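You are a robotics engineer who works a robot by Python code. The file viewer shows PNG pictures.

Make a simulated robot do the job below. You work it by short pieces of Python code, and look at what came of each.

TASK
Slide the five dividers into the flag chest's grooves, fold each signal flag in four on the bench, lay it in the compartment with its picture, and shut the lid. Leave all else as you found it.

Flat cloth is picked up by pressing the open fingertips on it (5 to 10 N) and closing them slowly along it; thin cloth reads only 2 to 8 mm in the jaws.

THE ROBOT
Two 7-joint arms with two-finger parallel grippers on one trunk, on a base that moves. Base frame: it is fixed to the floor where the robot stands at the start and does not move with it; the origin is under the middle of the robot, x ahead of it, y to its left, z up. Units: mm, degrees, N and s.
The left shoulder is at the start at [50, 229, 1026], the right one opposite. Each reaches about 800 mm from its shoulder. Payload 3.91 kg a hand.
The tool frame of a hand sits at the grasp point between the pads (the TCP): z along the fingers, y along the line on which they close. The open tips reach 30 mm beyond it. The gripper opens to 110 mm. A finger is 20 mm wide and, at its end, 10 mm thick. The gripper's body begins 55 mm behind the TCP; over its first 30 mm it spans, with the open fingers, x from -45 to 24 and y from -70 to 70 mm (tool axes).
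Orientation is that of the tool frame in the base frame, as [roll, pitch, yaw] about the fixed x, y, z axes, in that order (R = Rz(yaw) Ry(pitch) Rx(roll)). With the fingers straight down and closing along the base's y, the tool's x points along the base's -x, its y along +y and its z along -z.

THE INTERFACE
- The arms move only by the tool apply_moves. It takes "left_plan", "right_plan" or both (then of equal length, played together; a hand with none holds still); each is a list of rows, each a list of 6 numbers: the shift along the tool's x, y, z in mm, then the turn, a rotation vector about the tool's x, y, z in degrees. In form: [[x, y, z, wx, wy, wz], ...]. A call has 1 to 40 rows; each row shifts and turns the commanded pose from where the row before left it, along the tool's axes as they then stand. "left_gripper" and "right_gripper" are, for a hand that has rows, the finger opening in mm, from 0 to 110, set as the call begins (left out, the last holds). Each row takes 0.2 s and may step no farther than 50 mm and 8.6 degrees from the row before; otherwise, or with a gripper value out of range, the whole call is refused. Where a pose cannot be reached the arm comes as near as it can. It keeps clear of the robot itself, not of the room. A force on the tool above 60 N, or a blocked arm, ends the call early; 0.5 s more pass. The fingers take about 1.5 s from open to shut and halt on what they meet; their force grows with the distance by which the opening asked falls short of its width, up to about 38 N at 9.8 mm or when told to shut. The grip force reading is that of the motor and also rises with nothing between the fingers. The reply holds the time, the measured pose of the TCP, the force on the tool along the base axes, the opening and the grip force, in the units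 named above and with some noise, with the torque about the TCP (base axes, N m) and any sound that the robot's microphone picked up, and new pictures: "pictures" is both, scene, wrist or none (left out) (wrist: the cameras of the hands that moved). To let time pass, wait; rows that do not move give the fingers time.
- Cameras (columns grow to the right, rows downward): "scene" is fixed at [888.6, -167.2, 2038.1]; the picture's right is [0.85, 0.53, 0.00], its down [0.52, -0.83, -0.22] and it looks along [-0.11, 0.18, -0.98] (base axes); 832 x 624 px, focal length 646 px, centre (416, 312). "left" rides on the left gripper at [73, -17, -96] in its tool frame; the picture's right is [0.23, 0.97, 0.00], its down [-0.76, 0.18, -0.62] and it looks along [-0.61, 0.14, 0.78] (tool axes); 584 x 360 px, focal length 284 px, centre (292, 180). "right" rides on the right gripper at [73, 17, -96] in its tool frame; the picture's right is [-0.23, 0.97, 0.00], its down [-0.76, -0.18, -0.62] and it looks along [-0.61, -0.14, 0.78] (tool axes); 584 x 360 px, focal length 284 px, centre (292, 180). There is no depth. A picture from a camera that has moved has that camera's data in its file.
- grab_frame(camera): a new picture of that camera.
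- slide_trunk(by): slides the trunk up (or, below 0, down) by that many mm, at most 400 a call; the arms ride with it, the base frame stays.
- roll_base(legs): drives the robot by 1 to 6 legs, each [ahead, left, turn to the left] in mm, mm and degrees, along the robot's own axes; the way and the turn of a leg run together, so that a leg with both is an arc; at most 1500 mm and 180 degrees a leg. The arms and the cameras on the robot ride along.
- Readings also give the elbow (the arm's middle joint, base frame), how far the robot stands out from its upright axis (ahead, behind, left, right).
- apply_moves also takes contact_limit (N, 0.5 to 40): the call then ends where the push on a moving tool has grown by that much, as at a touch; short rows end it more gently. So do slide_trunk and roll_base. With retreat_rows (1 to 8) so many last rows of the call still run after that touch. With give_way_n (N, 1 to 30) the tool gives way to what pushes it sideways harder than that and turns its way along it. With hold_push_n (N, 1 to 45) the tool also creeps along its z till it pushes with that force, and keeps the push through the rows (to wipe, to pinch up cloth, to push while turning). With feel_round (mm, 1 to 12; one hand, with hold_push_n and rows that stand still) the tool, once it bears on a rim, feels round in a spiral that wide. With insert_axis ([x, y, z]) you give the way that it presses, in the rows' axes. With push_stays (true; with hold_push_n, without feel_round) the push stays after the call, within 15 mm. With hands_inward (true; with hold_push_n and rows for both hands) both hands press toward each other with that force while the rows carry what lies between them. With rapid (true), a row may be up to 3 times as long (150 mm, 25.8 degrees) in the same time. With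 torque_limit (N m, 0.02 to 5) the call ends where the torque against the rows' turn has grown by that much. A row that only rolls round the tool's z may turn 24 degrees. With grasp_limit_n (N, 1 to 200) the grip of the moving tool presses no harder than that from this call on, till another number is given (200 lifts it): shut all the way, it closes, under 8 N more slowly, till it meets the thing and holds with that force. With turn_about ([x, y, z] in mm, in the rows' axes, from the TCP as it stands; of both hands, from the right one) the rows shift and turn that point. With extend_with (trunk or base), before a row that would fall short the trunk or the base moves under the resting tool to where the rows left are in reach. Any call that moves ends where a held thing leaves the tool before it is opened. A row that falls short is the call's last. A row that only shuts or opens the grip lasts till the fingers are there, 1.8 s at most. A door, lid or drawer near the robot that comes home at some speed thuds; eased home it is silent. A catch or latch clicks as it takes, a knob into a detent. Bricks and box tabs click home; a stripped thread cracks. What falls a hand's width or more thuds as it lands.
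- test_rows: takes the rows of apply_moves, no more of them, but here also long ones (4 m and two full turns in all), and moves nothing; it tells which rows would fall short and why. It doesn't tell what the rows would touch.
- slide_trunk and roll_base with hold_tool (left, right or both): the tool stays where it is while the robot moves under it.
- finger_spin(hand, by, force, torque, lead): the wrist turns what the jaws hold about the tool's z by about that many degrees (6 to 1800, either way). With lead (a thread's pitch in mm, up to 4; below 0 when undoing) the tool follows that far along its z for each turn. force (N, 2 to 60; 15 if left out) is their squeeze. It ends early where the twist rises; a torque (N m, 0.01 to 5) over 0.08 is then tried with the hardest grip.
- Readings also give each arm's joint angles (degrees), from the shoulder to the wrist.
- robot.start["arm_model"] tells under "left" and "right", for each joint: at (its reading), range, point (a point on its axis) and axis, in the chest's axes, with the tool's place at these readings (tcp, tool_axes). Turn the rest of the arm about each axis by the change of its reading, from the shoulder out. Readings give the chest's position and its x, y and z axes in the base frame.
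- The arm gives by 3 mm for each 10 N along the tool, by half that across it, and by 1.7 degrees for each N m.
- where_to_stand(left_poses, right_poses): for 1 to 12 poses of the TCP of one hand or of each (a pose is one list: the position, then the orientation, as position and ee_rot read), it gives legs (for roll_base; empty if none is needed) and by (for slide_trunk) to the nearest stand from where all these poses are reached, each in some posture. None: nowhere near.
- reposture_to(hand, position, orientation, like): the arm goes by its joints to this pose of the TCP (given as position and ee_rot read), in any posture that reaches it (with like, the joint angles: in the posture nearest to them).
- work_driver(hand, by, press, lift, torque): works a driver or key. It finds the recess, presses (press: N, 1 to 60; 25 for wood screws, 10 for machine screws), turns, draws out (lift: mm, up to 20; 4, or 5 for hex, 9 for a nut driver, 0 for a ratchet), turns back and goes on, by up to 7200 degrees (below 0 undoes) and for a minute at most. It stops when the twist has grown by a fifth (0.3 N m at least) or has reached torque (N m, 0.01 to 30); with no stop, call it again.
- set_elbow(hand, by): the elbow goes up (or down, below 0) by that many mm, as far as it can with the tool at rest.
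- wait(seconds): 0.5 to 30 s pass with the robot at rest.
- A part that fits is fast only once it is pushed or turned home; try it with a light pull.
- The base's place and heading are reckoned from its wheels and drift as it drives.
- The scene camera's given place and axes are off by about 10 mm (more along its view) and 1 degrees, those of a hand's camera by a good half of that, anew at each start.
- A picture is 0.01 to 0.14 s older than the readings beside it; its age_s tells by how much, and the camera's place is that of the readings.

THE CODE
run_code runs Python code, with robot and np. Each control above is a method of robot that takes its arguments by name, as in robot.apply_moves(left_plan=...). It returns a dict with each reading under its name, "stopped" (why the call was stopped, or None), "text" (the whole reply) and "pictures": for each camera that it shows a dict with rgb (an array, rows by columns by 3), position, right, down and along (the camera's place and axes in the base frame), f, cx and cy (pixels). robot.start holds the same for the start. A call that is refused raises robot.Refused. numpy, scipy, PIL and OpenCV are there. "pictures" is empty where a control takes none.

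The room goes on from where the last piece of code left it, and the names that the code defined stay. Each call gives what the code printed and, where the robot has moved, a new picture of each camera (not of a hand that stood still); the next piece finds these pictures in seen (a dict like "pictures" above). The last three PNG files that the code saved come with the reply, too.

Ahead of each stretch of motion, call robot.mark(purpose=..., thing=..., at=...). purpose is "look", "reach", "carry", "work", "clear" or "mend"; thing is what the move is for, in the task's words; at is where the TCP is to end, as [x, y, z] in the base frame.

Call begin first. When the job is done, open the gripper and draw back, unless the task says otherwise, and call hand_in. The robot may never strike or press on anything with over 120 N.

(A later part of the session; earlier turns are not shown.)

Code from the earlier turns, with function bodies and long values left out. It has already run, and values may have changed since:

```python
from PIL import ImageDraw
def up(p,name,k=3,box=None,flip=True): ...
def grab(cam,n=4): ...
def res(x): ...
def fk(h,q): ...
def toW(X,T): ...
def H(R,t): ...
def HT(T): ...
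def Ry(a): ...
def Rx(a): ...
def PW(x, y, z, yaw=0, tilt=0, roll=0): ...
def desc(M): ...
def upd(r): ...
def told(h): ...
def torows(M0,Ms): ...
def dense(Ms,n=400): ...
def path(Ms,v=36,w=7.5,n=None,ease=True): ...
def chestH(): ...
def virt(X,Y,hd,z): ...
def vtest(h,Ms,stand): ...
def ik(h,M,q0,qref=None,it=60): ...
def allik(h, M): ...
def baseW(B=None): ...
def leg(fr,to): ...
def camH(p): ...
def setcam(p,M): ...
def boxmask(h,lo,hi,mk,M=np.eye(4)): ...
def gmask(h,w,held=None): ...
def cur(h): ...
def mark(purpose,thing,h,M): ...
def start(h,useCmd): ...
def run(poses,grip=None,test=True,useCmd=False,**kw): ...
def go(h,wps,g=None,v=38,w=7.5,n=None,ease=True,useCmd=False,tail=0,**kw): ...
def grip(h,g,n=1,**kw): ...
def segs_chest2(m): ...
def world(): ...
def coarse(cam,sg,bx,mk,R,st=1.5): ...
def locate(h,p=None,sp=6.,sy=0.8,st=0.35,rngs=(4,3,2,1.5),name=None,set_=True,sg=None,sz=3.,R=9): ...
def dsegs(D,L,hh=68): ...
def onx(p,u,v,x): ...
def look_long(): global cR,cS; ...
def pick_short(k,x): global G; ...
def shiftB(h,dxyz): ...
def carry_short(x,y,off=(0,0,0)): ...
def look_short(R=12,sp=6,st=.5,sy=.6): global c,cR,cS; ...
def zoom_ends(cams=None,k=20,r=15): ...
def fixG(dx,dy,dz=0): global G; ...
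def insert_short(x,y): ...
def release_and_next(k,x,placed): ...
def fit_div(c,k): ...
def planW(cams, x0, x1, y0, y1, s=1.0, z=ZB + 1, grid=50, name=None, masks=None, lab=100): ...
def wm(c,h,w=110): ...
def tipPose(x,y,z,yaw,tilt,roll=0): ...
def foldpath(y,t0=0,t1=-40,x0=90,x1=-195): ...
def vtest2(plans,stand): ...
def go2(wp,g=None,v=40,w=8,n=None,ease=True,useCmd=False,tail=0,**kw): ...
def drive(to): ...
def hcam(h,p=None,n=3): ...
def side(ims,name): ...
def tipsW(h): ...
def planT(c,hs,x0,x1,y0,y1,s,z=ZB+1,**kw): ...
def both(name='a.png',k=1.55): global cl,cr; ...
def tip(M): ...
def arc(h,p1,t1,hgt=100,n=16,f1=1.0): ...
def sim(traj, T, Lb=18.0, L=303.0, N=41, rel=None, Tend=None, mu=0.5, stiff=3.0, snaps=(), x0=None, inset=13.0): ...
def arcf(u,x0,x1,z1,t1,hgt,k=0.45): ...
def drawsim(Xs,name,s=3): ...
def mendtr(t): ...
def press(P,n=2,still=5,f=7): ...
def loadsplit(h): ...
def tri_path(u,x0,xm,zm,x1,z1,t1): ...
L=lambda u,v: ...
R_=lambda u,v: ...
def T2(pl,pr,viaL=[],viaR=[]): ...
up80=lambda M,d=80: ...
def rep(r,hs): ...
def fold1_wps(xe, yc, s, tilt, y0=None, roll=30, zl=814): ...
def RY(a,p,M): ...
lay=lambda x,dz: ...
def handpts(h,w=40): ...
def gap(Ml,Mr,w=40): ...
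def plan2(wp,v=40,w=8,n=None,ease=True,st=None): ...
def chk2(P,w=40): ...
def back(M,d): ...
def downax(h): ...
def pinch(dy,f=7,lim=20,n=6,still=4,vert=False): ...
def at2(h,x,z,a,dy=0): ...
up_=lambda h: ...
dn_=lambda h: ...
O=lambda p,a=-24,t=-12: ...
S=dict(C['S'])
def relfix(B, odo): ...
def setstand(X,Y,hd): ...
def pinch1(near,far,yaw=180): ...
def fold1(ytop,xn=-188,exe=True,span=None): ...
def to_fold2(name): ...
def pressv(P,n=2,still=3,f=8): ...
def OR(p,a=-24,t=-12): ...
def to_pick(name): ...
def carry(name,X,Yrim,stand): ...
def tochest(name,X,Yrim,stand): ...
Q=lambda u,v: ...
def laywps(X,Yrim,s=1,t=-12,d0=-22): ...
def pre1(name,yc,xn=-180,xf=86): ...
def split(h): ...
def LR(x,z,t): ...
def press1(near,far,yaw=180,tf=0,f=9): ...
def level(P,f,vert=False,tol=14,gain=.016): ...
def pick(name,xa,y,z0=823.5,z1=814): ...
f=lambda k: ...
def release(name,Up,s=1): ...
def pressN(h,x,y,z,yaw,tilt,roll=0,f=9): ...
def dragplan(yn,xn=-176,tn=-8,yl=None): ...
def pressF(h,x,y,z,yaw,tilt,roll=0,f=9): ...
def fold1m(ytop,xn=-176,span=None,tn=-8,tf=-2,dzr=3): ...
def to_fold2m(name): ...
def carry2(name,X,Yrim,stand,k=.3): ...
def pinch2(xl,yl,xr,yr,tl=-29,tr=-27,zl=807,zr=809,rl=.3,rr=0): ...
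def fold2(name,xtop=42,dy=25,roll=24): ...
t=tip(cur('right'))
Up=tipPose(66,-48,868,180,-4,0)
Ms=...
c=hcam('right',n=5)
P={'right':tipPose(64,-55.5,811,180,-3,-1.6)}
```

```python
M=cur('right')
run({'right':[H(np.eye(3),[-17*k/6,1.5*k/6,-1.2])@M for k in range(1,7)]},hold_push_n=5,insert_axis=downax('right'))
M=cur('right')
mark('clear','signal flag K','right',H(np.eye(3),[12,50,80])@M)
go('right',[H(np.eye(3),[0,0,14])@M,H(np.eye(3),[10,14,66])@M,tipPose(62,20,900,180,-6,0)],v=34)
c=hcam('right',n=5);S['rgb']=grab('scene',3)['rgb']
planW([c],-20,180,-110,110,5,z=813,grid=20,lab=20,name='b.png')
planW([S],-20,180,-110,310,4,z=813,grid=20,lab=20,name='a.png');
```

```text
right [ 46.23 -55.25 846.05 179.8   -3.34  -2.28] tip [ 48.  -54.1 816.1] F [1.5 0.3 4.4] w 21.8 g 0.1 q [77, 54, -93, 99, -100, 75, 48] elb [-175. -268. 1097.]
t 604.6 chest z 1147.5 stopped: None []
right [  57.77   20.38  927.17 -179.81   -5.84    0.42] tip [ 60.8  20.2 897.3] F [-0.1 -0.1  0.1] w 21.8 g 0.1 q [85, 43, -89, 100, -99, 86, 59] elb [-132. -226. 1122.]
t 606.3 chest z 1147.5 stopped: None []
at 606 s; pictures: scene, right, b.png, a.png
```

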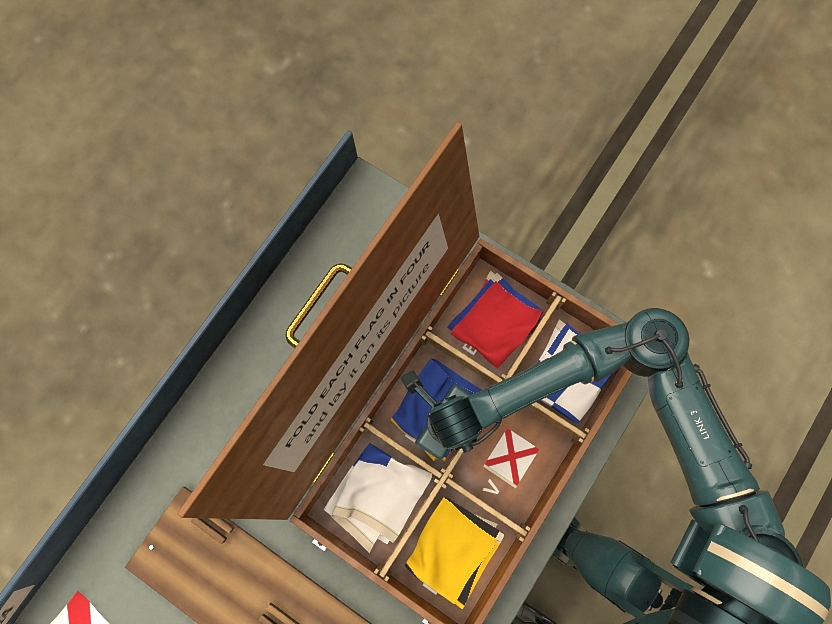

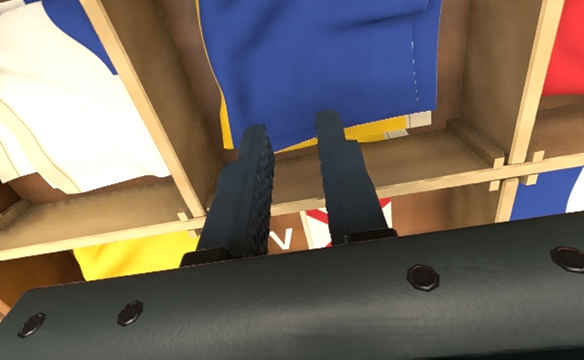

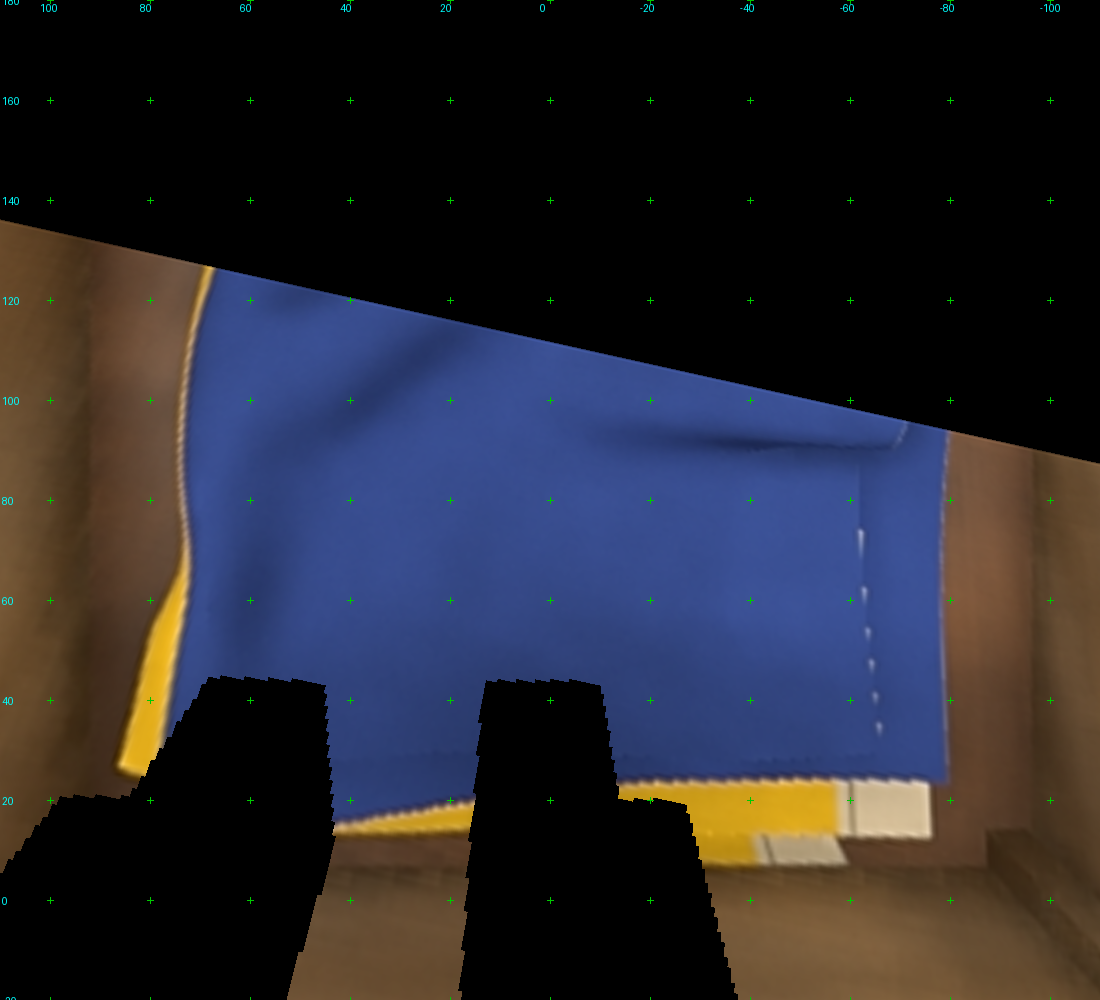

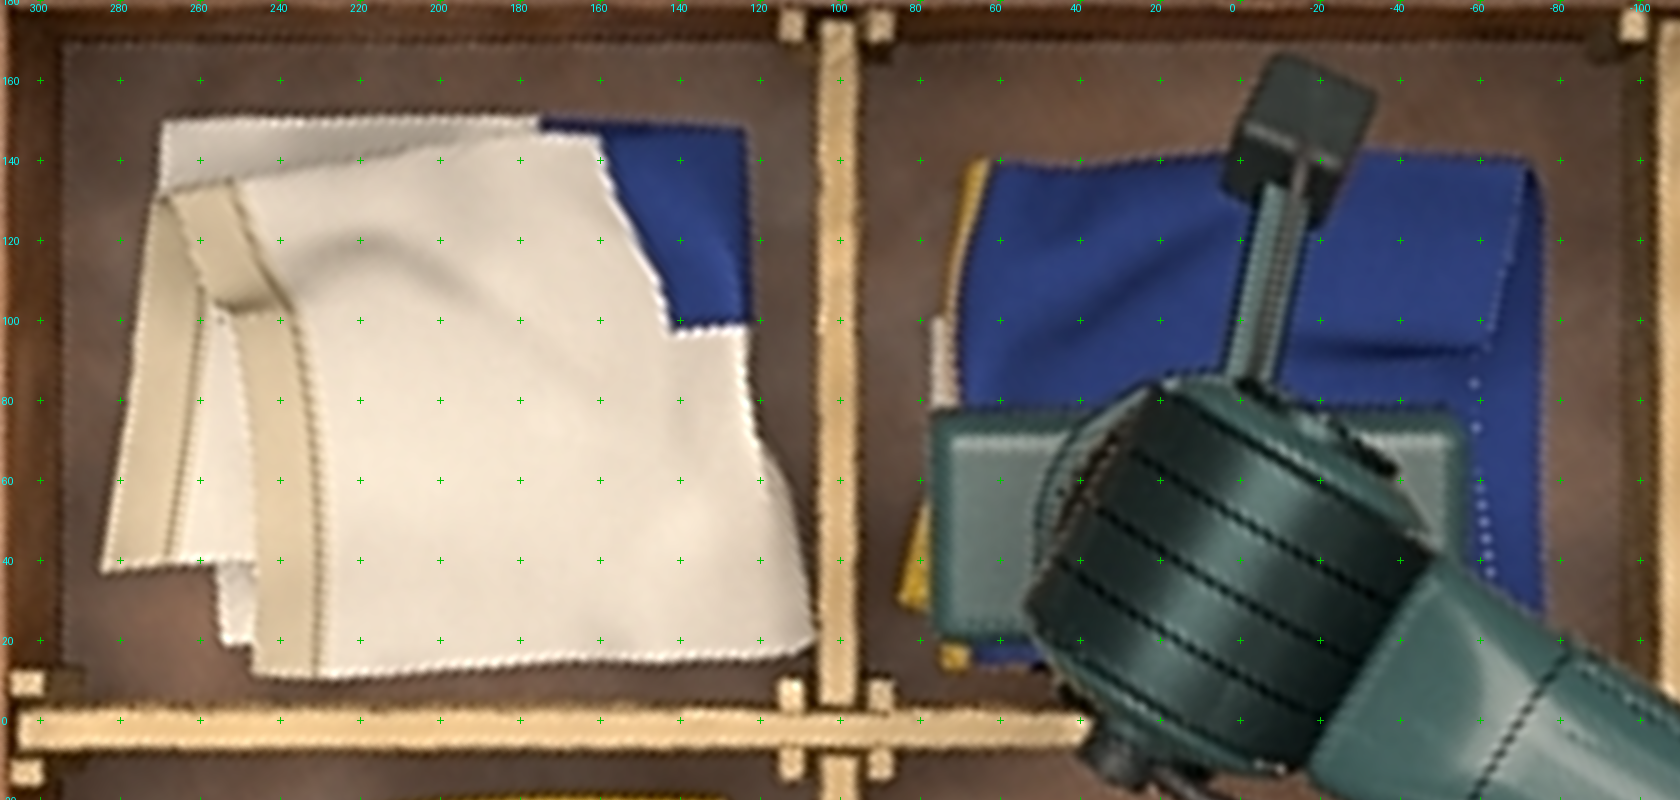

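```python
T=tipPose(62,232,900,180,-6,0)
mark('mend','signal flag S','right',T)
go('right',[tipPose(62,125,905,180,-6,0),T],v=42)
c=hcam('right',n=6);cS1=c;S['rgb']=grab('scene',3)['rgb']
up(c,'a.png',k=2.8,flip=False)
planW([c],-10,180,100,310,6,z=815,grid=20,lab=20,name='b.png');
```

```text
right [  57.65  232.43  929.72 -179.81   -5.84   -0.08] tip [ 60.7 232.5 899.9] F [-0.4  0.4  0.4] w 21.8 g 0.1 q [87, 8, -90, 79, -98, 88, 73] elb [ -68.  -49. 1124.]
t 608.0 chest z 1144.9 stopped: None []
at 608 s; pictures: scene, right, a.png, b.png
```

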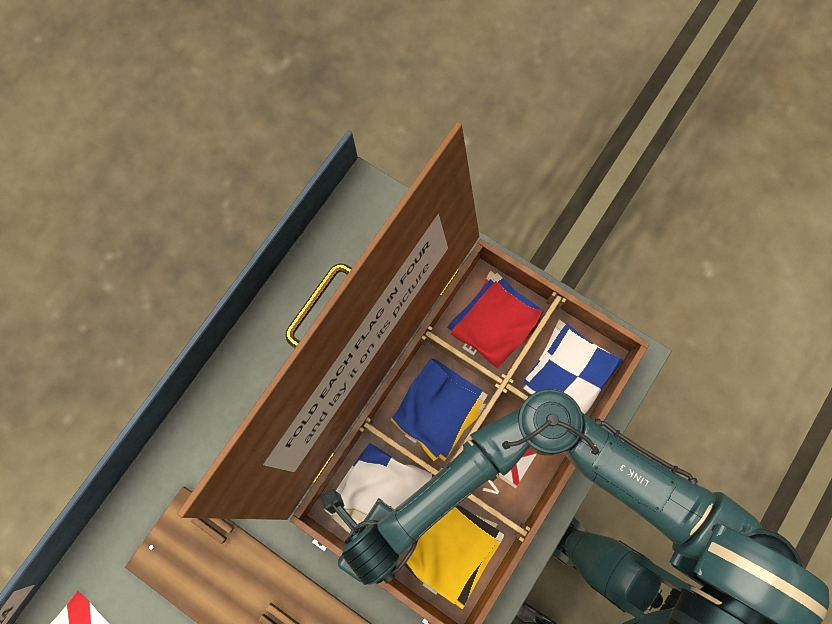

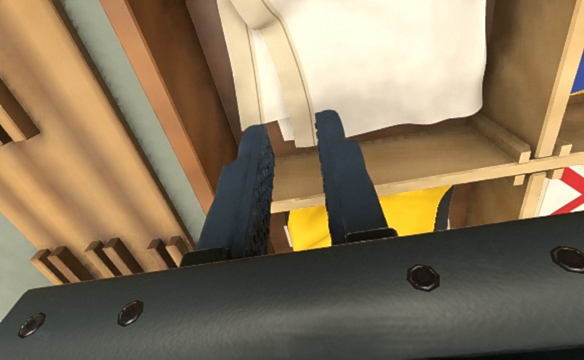

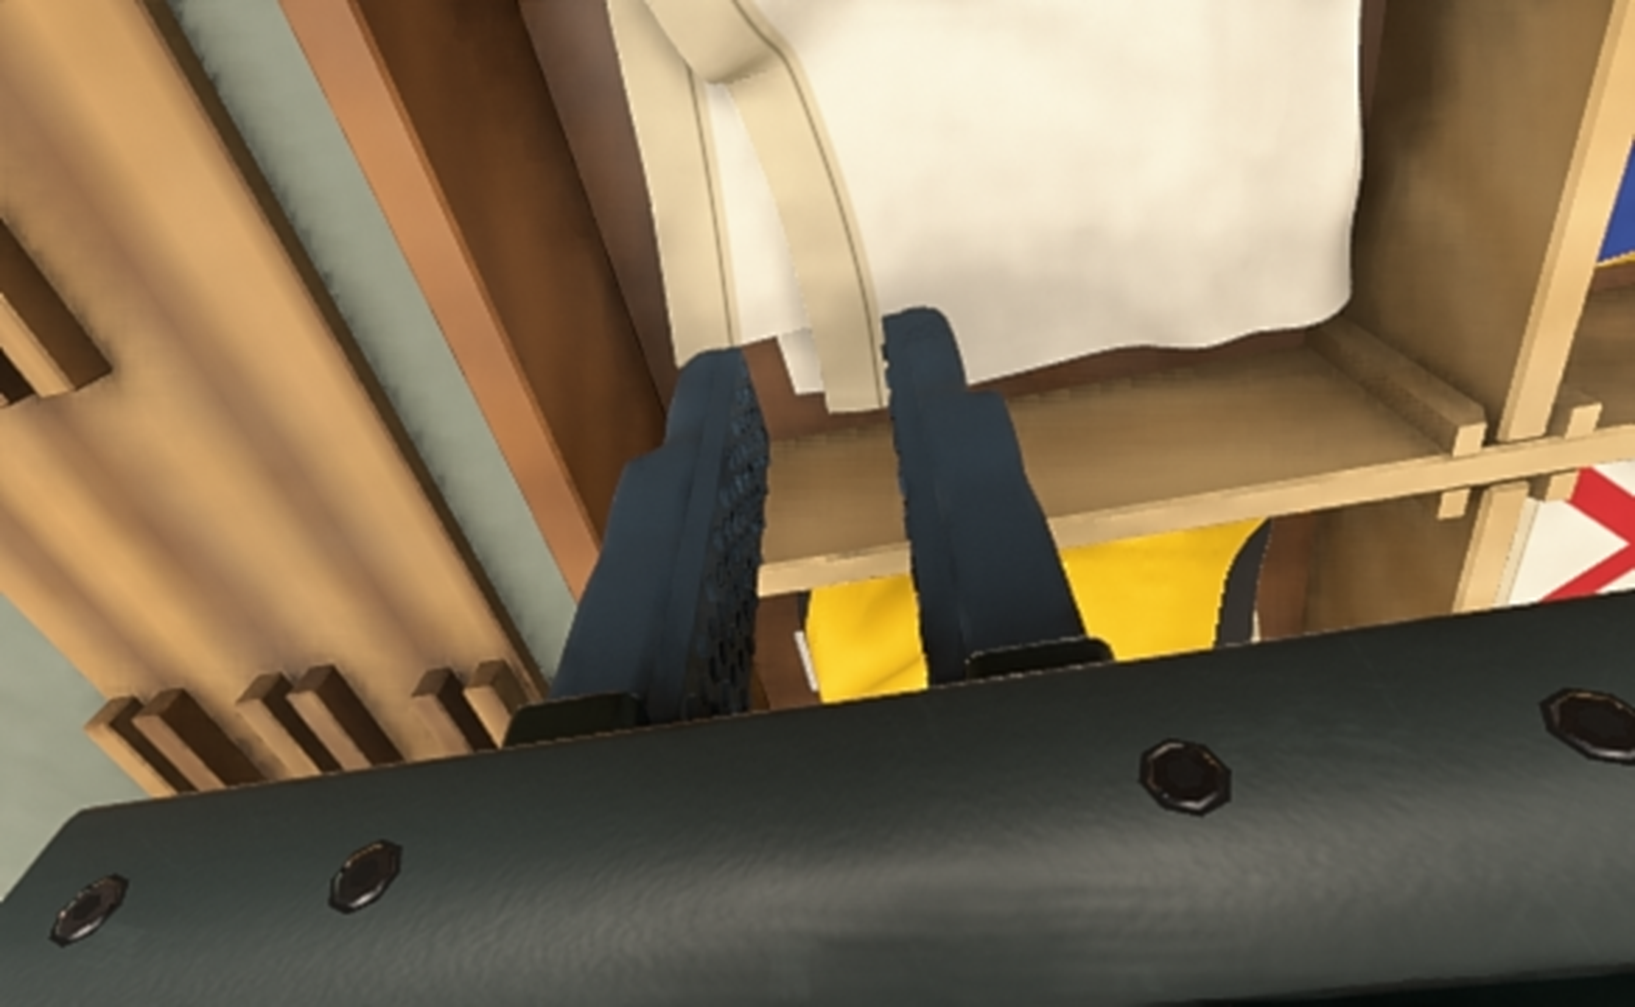

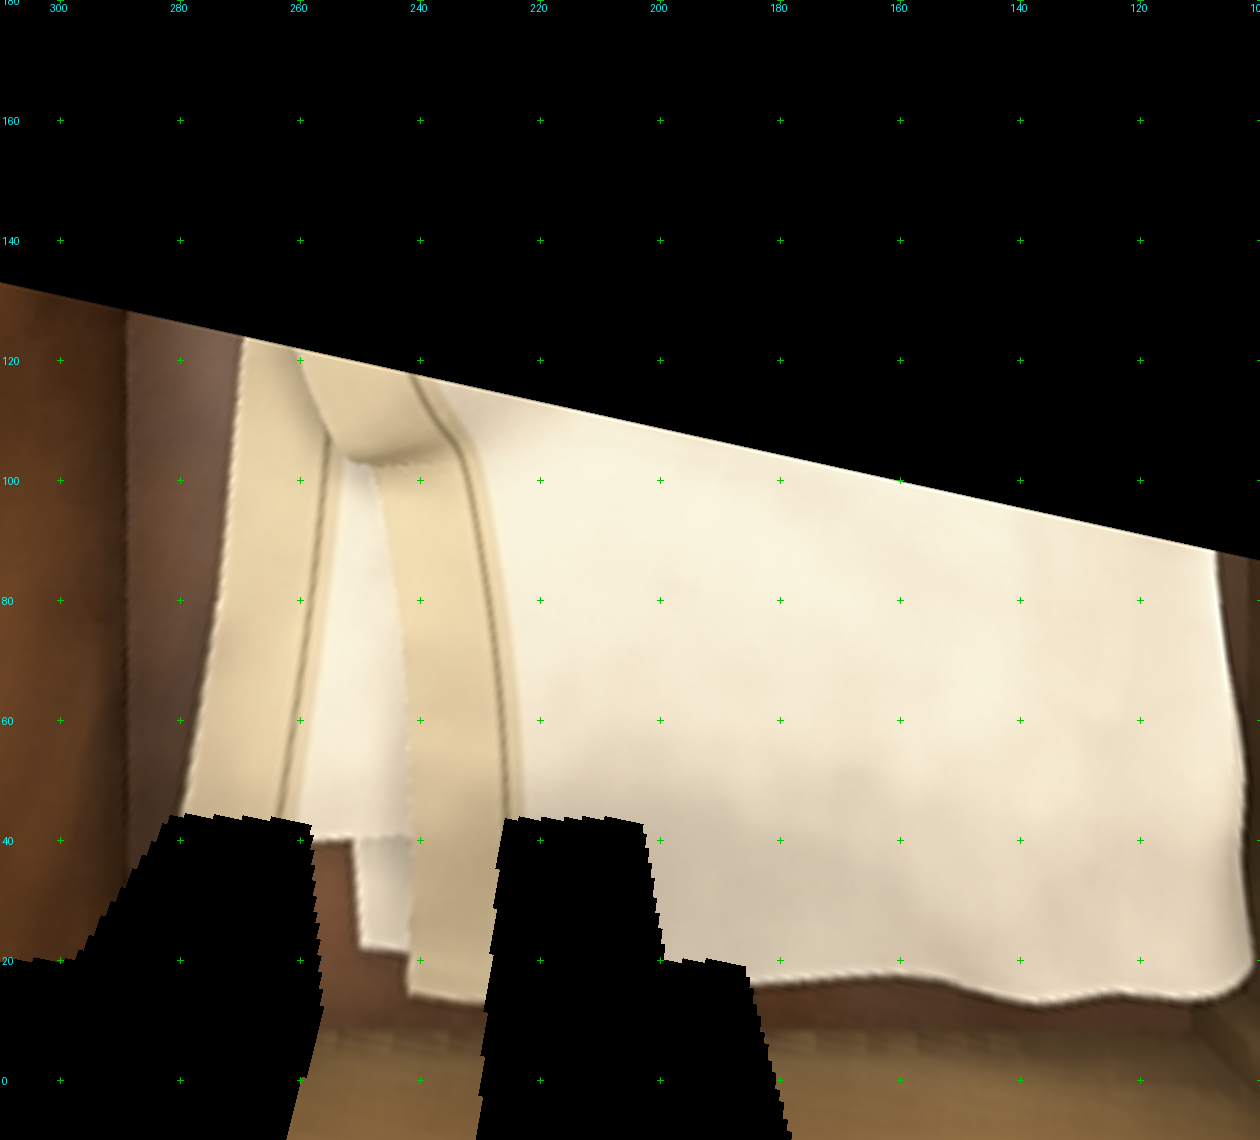

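```python
P={'right':tipPose(58,275,813,180,-3,-12)}
mark('mend','signal flag S','right',tipPose(58,256,813,180,-3,-12))
go('right',[tipPose(60,258,880,180,-5,-7),tipPose(58,272,845,180,-3,-12),H(np.eye(3),[0,0,10])@P['right']],g=0,v=20,w=3.5,tail=1)
c=hcam('right',n=4);up(c,'a.png',k=2.8,flip=False)
planW([c],-10,130,200,320,8,z=812,grid=20,lab=20,name='b.png');
```

```text
right [ 57.66 268.62 851.8  179.7   -3.24 -11.78] tip [ 59.3 274.7 822.5] F [-0.3  0.5  0.3] w 0.0 g 29.2 q [76, 7, -90, 74, -101, 73, 69] elb [ -76.  -43. 1068.]
t 609.7 chest z 1144.9 stopped: None []
at 610 s; pictures: scene, right, a.png, b.png
```

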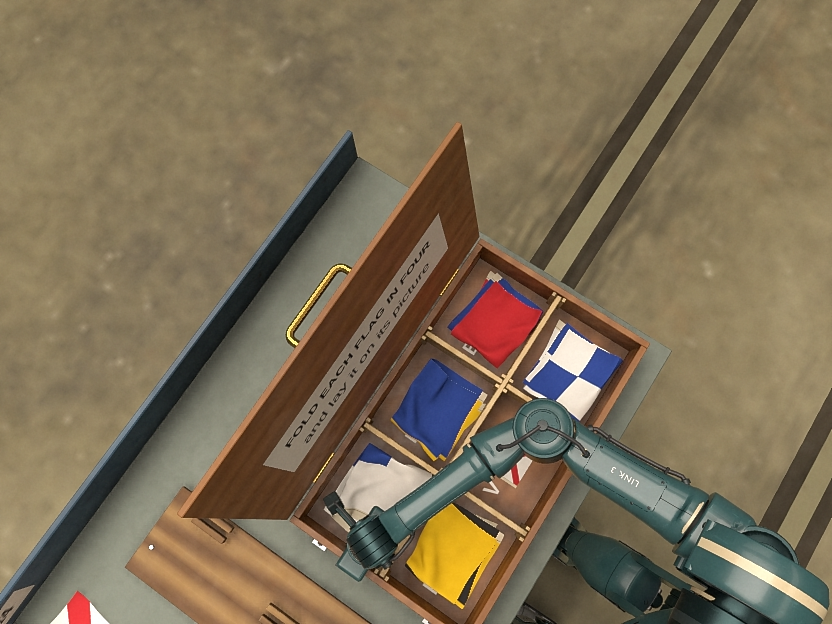

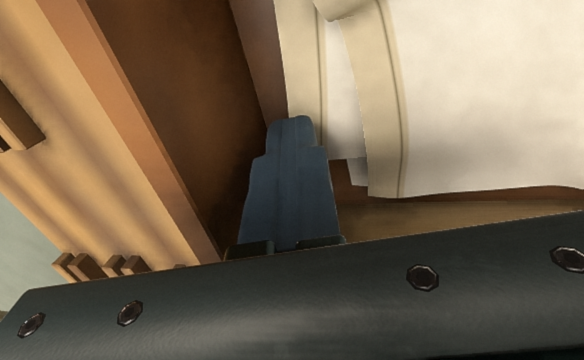

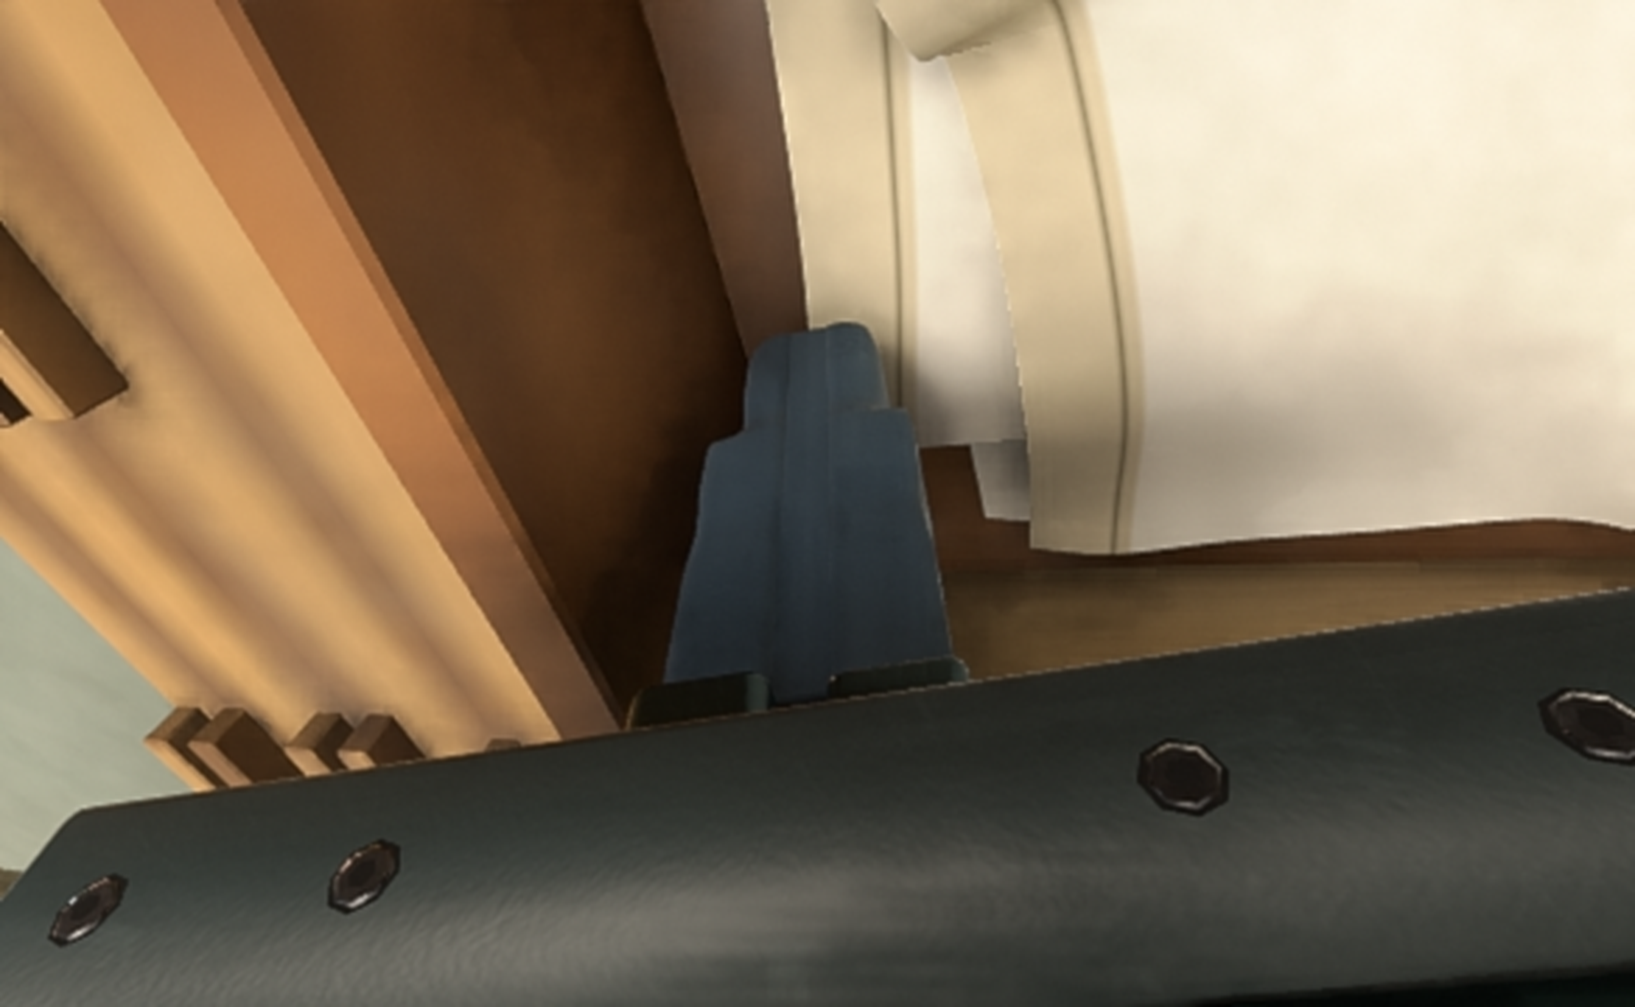

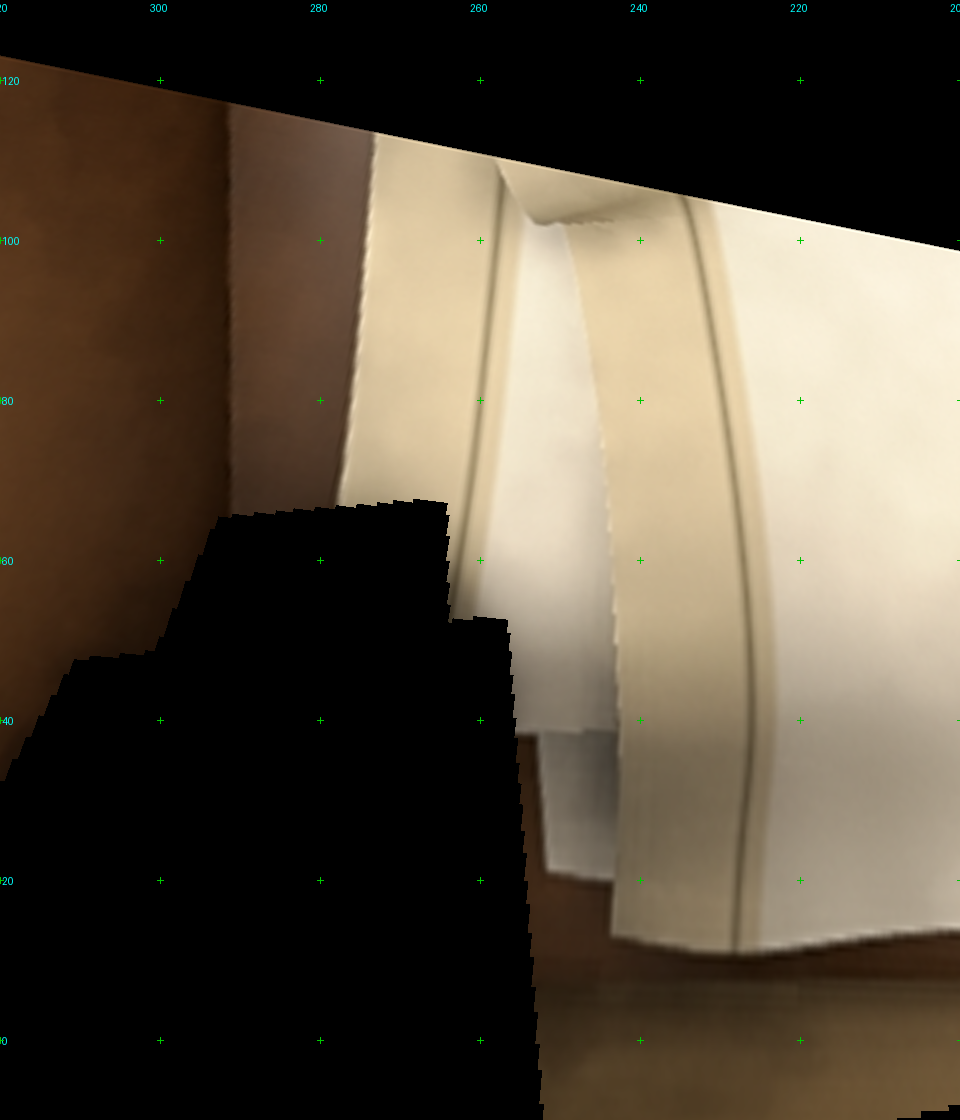

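```python
P={'right':tipPose(57,274.7,813.5,180,-3,-12)}
pressv(P,f=4,still=2)
M=cur('right')
run({'right':[H(np.eye(3),[-4*k/7,-20*k/7,-1])@M for k in range(1,8)]},hold_push_n=4,insert_axis=downax('right'))
M=cur('right')
T=tipPose(60,215,915,180,-8,0)
mark('clear','signal flag S','right',T)
go('right',[H(np.eye(3),[0,0,14])@M,H(np.eye(3),[2,-8,66])@M,T],v=34)
c=hcam('right',n=5);S['rgb']=grab('scene',3)['rgb']
up(c,'a.png',k=2.8,flip=False)
planW([c],-10,180,100,310,5,z=815,grid=20,lab=20,name='b.png');
```

```text
right [  56.22  268.3   846.89 -179.8    -3.14  -12.28] tip [ 57.8 274.7 817.6] F [0.6 0.4 6.3] w 0.0 g 29.3 q [76, 7, -90, 74, -102, 72, 69] elb [ -76.  -45. 1064.]
t 610.7 chest z 1144.8 stopped: None []
right [  51.08  248.88  846.67 -179.8    -3.04  -12.38] tip [ 52.6 255.3 817.4] F [0.3 1.3 3.9] w 0.0 g 29.6 q [76, 11, -90, 78, -102, 72, 69] elb [ -78.  -66. 1064.]
t 612.6 chest z 1144.9 stopped: None []
right [  56.45  214.31  943.42 -179.92   -7.74    0.22] tip [ 60.5 214.2 913.7] F [0.1 0.2 0. ] w 0.0 g 29.8 q [88, 12, -90, 84, -99, 88, 74] elb [ -69.  -68. 1131.]
t 614.1 chest z 1144.9 stopped: None []
at 614 s; pictures: scene, right, a.png, b.png
```

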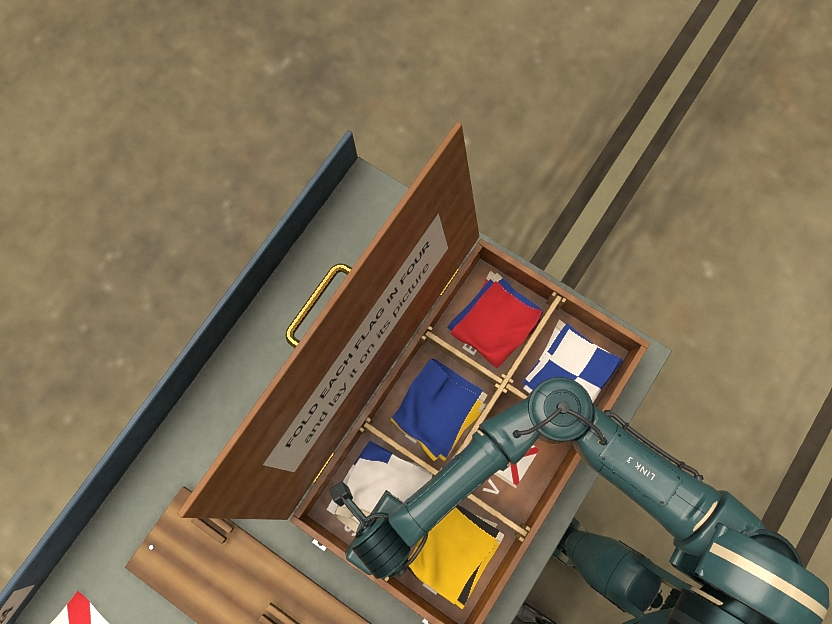

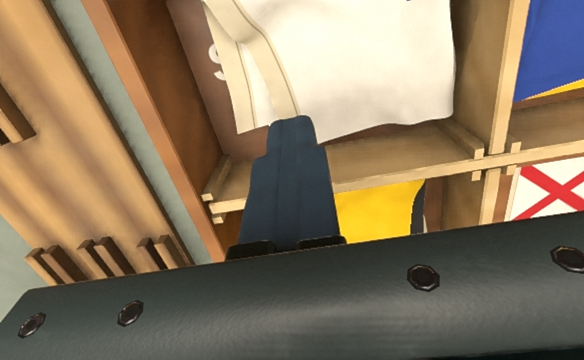

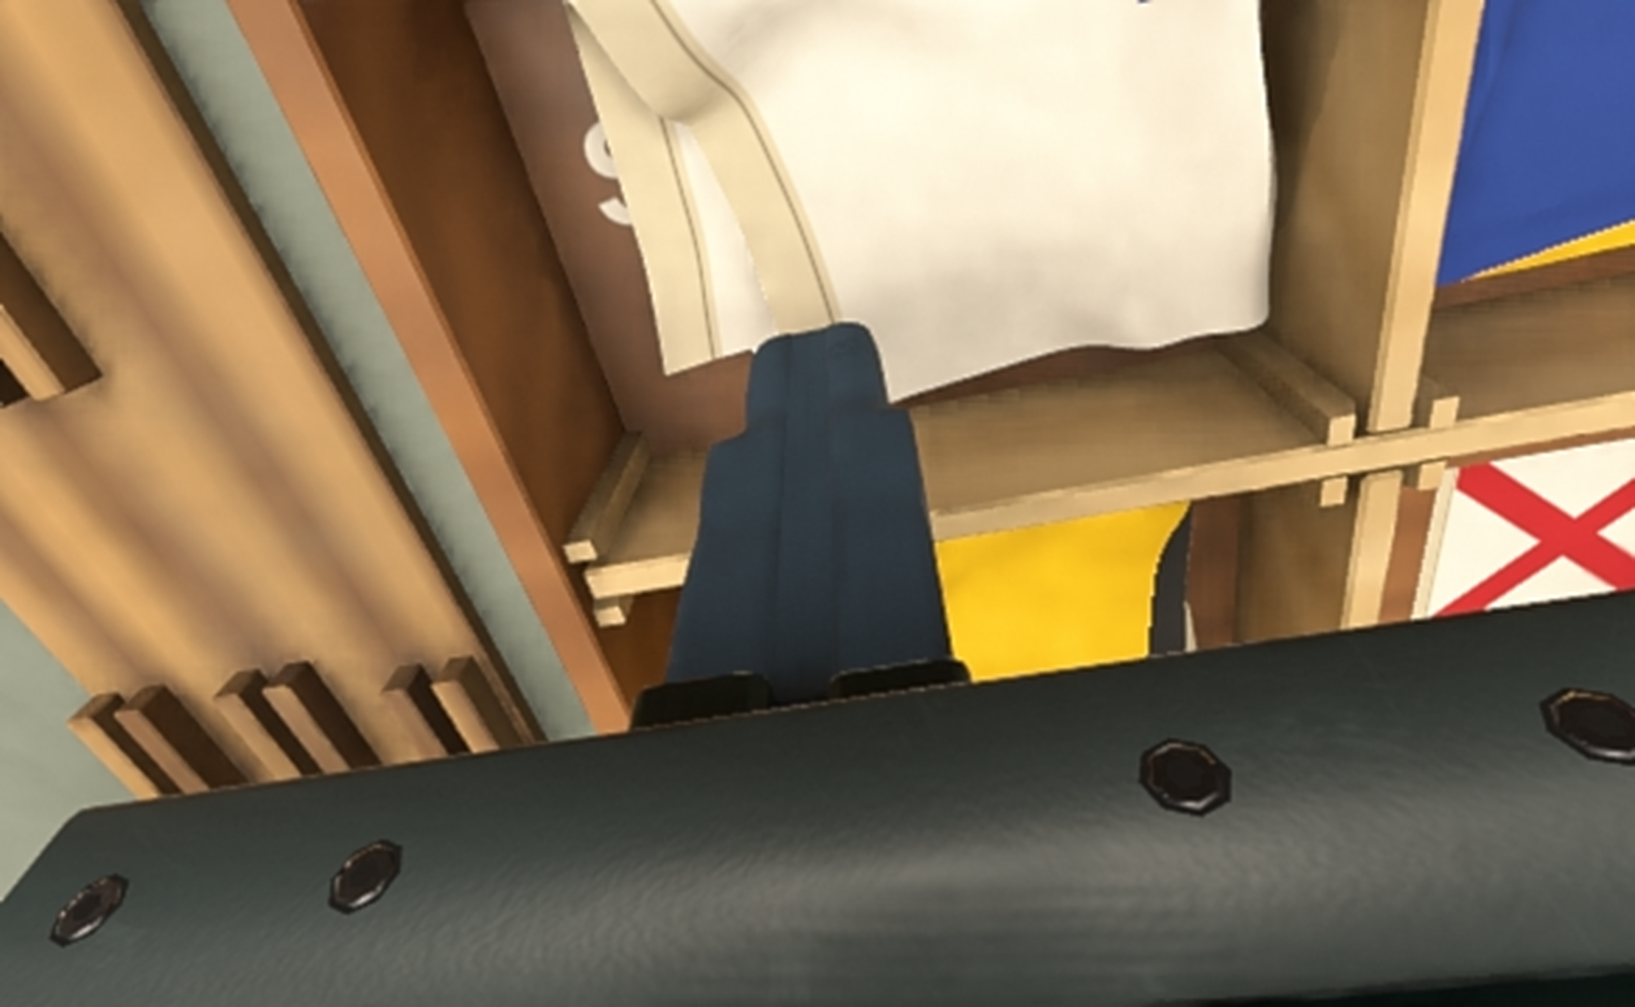

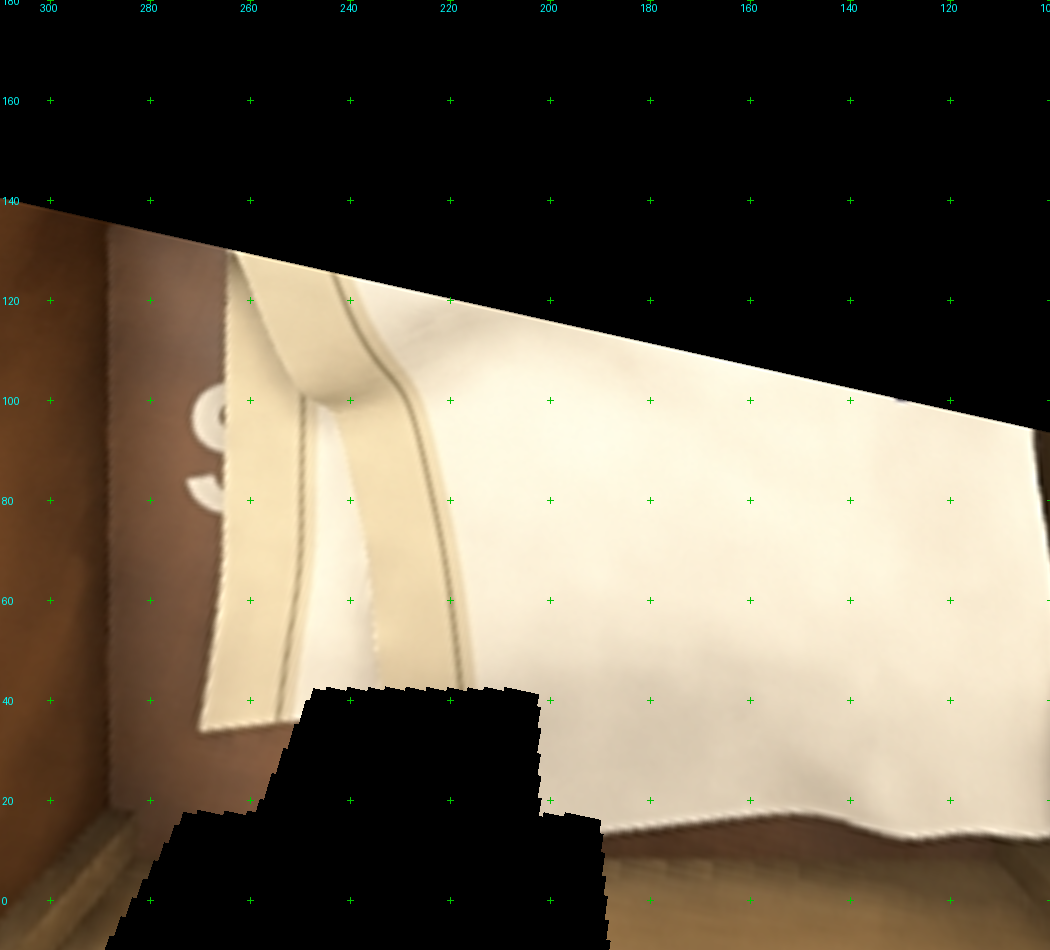

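```python
T=tipPose(33,232,850,162.5,4,0)
mark('mend','signal flag S','right',tipPose(33,232,814,162.5,4,0))
go('right',[tipPose(42,226,892,168,0,0),T],g=56,v=16,w=4)
c=hcam('right',n=5);up(c,'a.png',k=2.8,flip=False)
im=planW([c],-10,130,150,310,7,z=812,grid=20,lab=20);d=ImageDraw.Draw(im)
M=tipPose(33,232,812,162.5,4,0)
for s in (1,-1):
    pts=[(M@[x,s*y,30,1])[:2] for x,y in ((-10,28),(10,28),(10,38),(-10,38),(-10,28))]
    d.line([((310-p[1])*7,(130-p[0])*7) for p in pts],fill=(255,0,0),width=2)
im.save('b.png')
```

```text
right [ 34.22 231.77 879.22 162.64   3.86   0.16] tip [ 32.3 232.3 849.3] F [-0.2  0.3 -0.1] w 55.8 g 0.0 q [80, 8, -90, 76, -95, 87, 88] elb [ -72.  -47. 1088.]
t 616.2 chest z 1144.9 stopped: None []
at 616 s; pictures: scene, right, a.png, b.png
```

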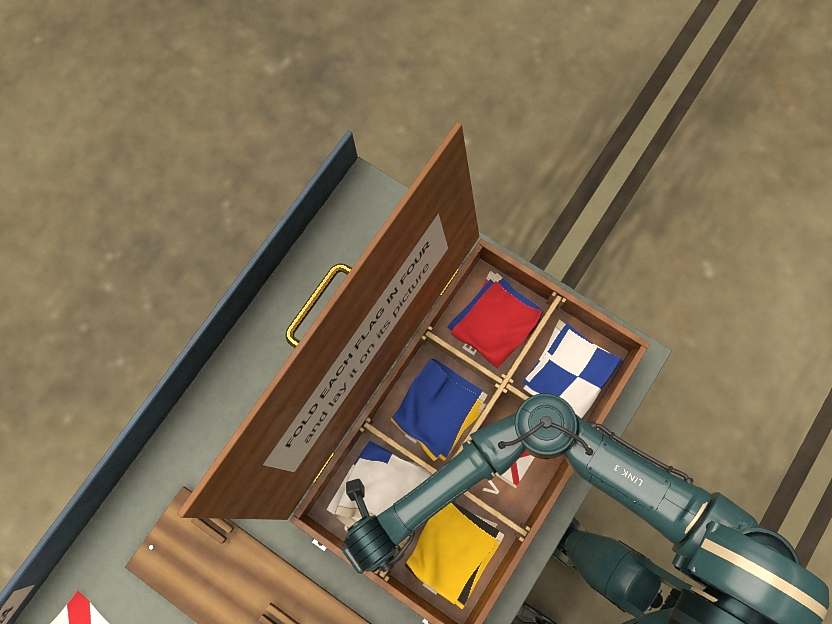

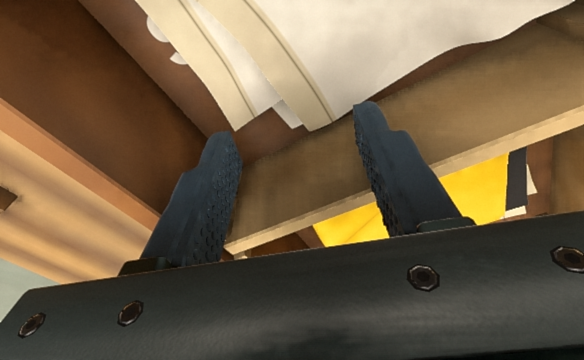

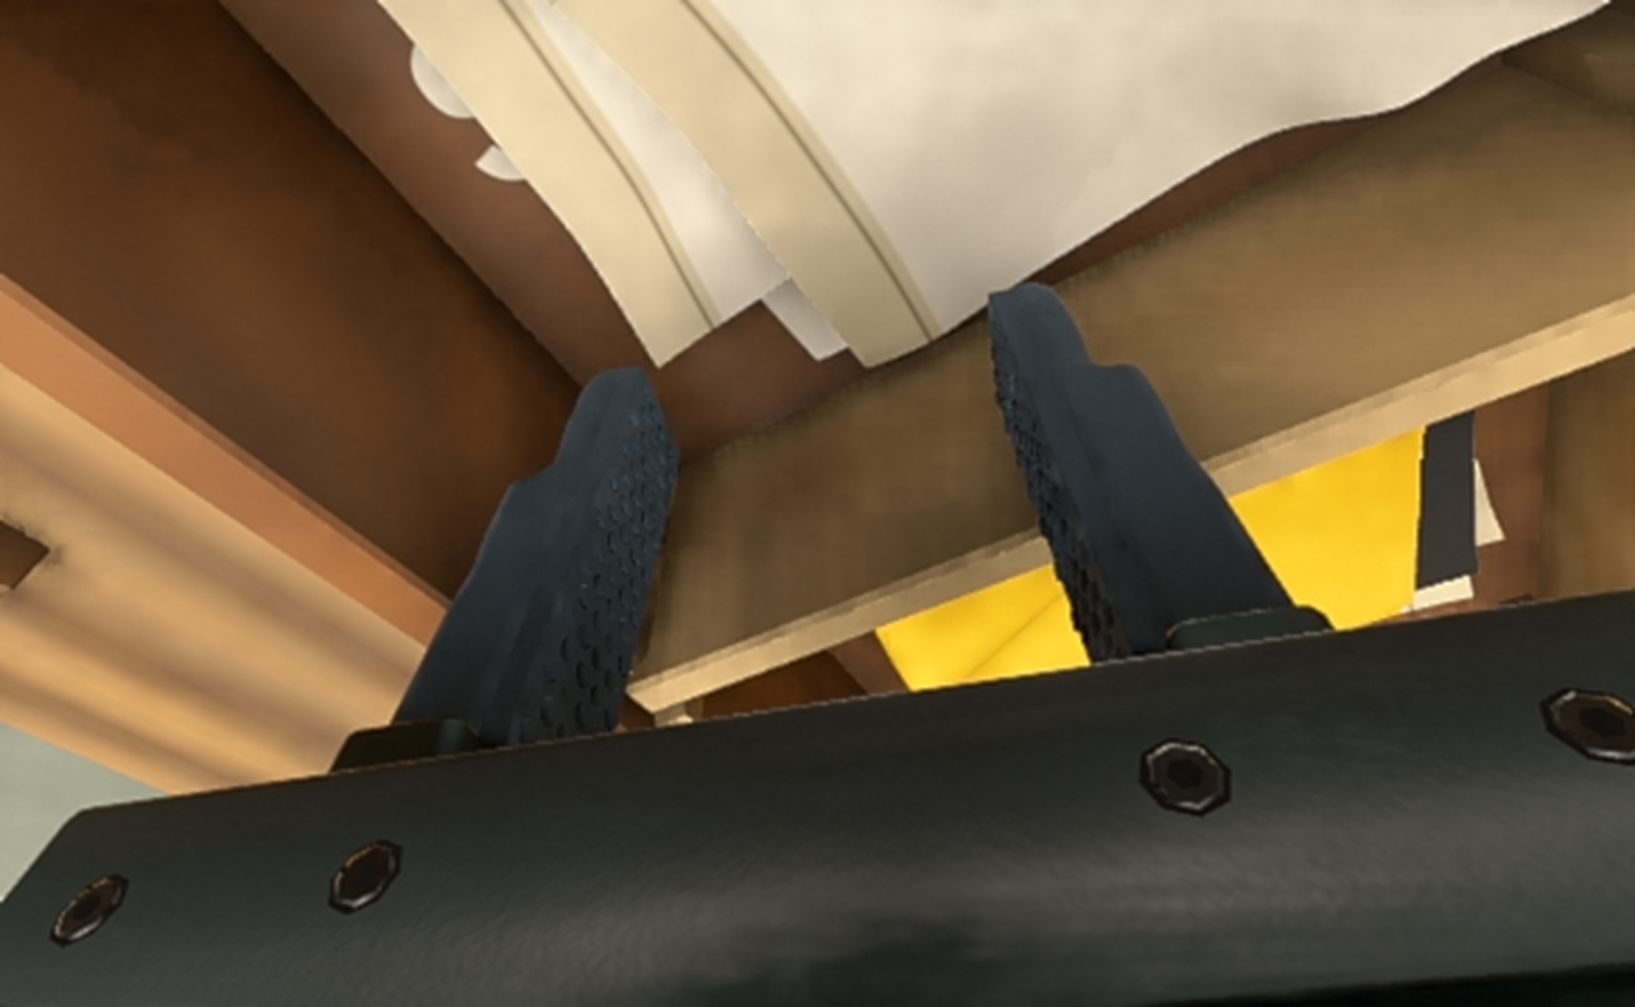

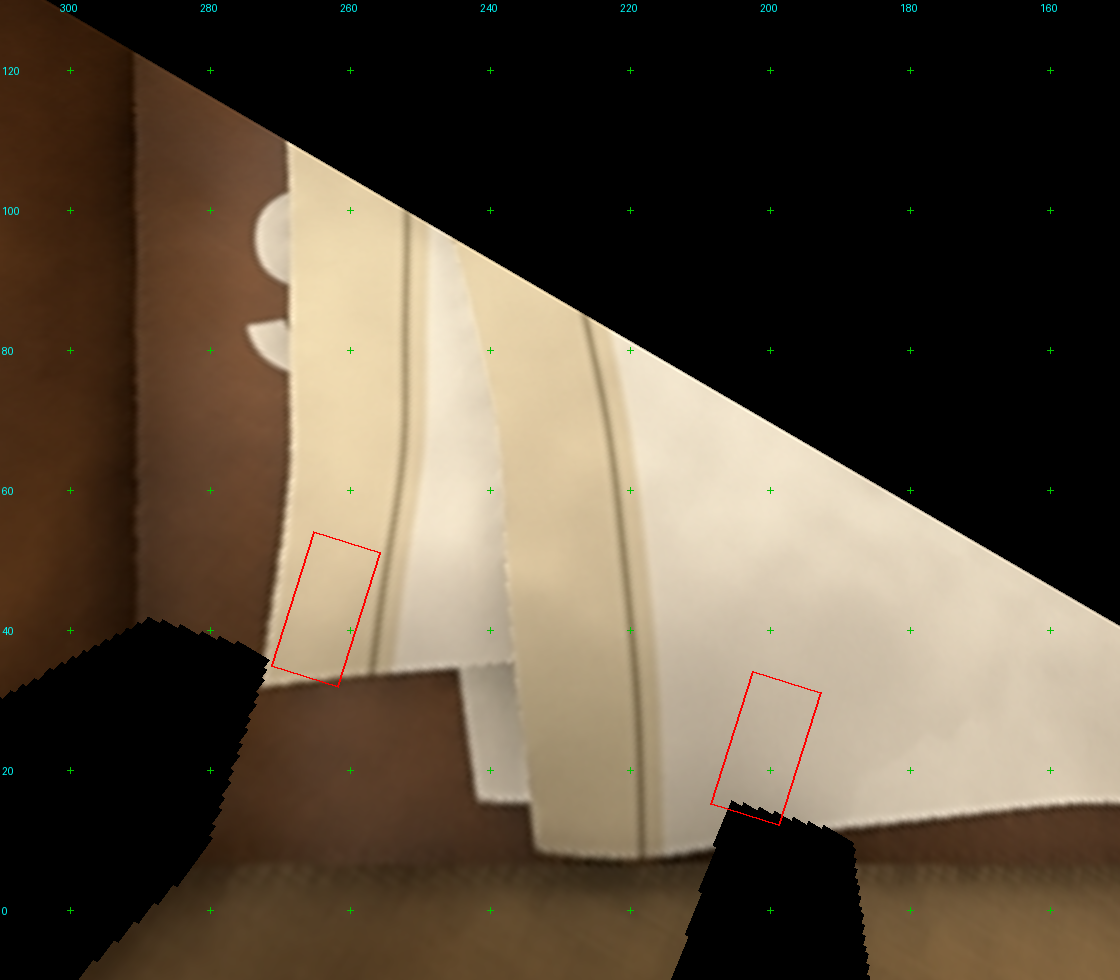

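```python
P={'right':tipPose(33,232,814,162.5,4,0)}
go('right',[H(np.eye(3),[0,0,8])@P['right']],v=16)
pressv(P,f=7,still=3)
s=level(P,7,vert=True)
c=hcam('right',n=4);up(c,'a.png',k=2.8,flip=False)
```

```text
right [ 35.62 231.7  851.62 162.14   4.26  -0.14] tip [ 33.5 232.5 821.7] F [-0.4  0.   0.4] w 55.8 g 0.0 q [78, 7, -91, 74, -97, 84, 87] elb [ -74.  -45. 1074.]
t 617.4 chest z 1144.9 stopped: None []
right [ 35.13 231.3  846.22 162.54   3.66   0.06] tip [ 33.3 231.8 816.3] F [0.3 0.2 6.4] w 55.8 g 0.1 q [77, 7, -92, 74, -98, 84, 87] elb [ -75.  -45. 1072.]
t 618.5 chest z 1144.8 stopped: None []
split {'right': -5.5}
at 619 s; pictures: scene, right, a.png
```

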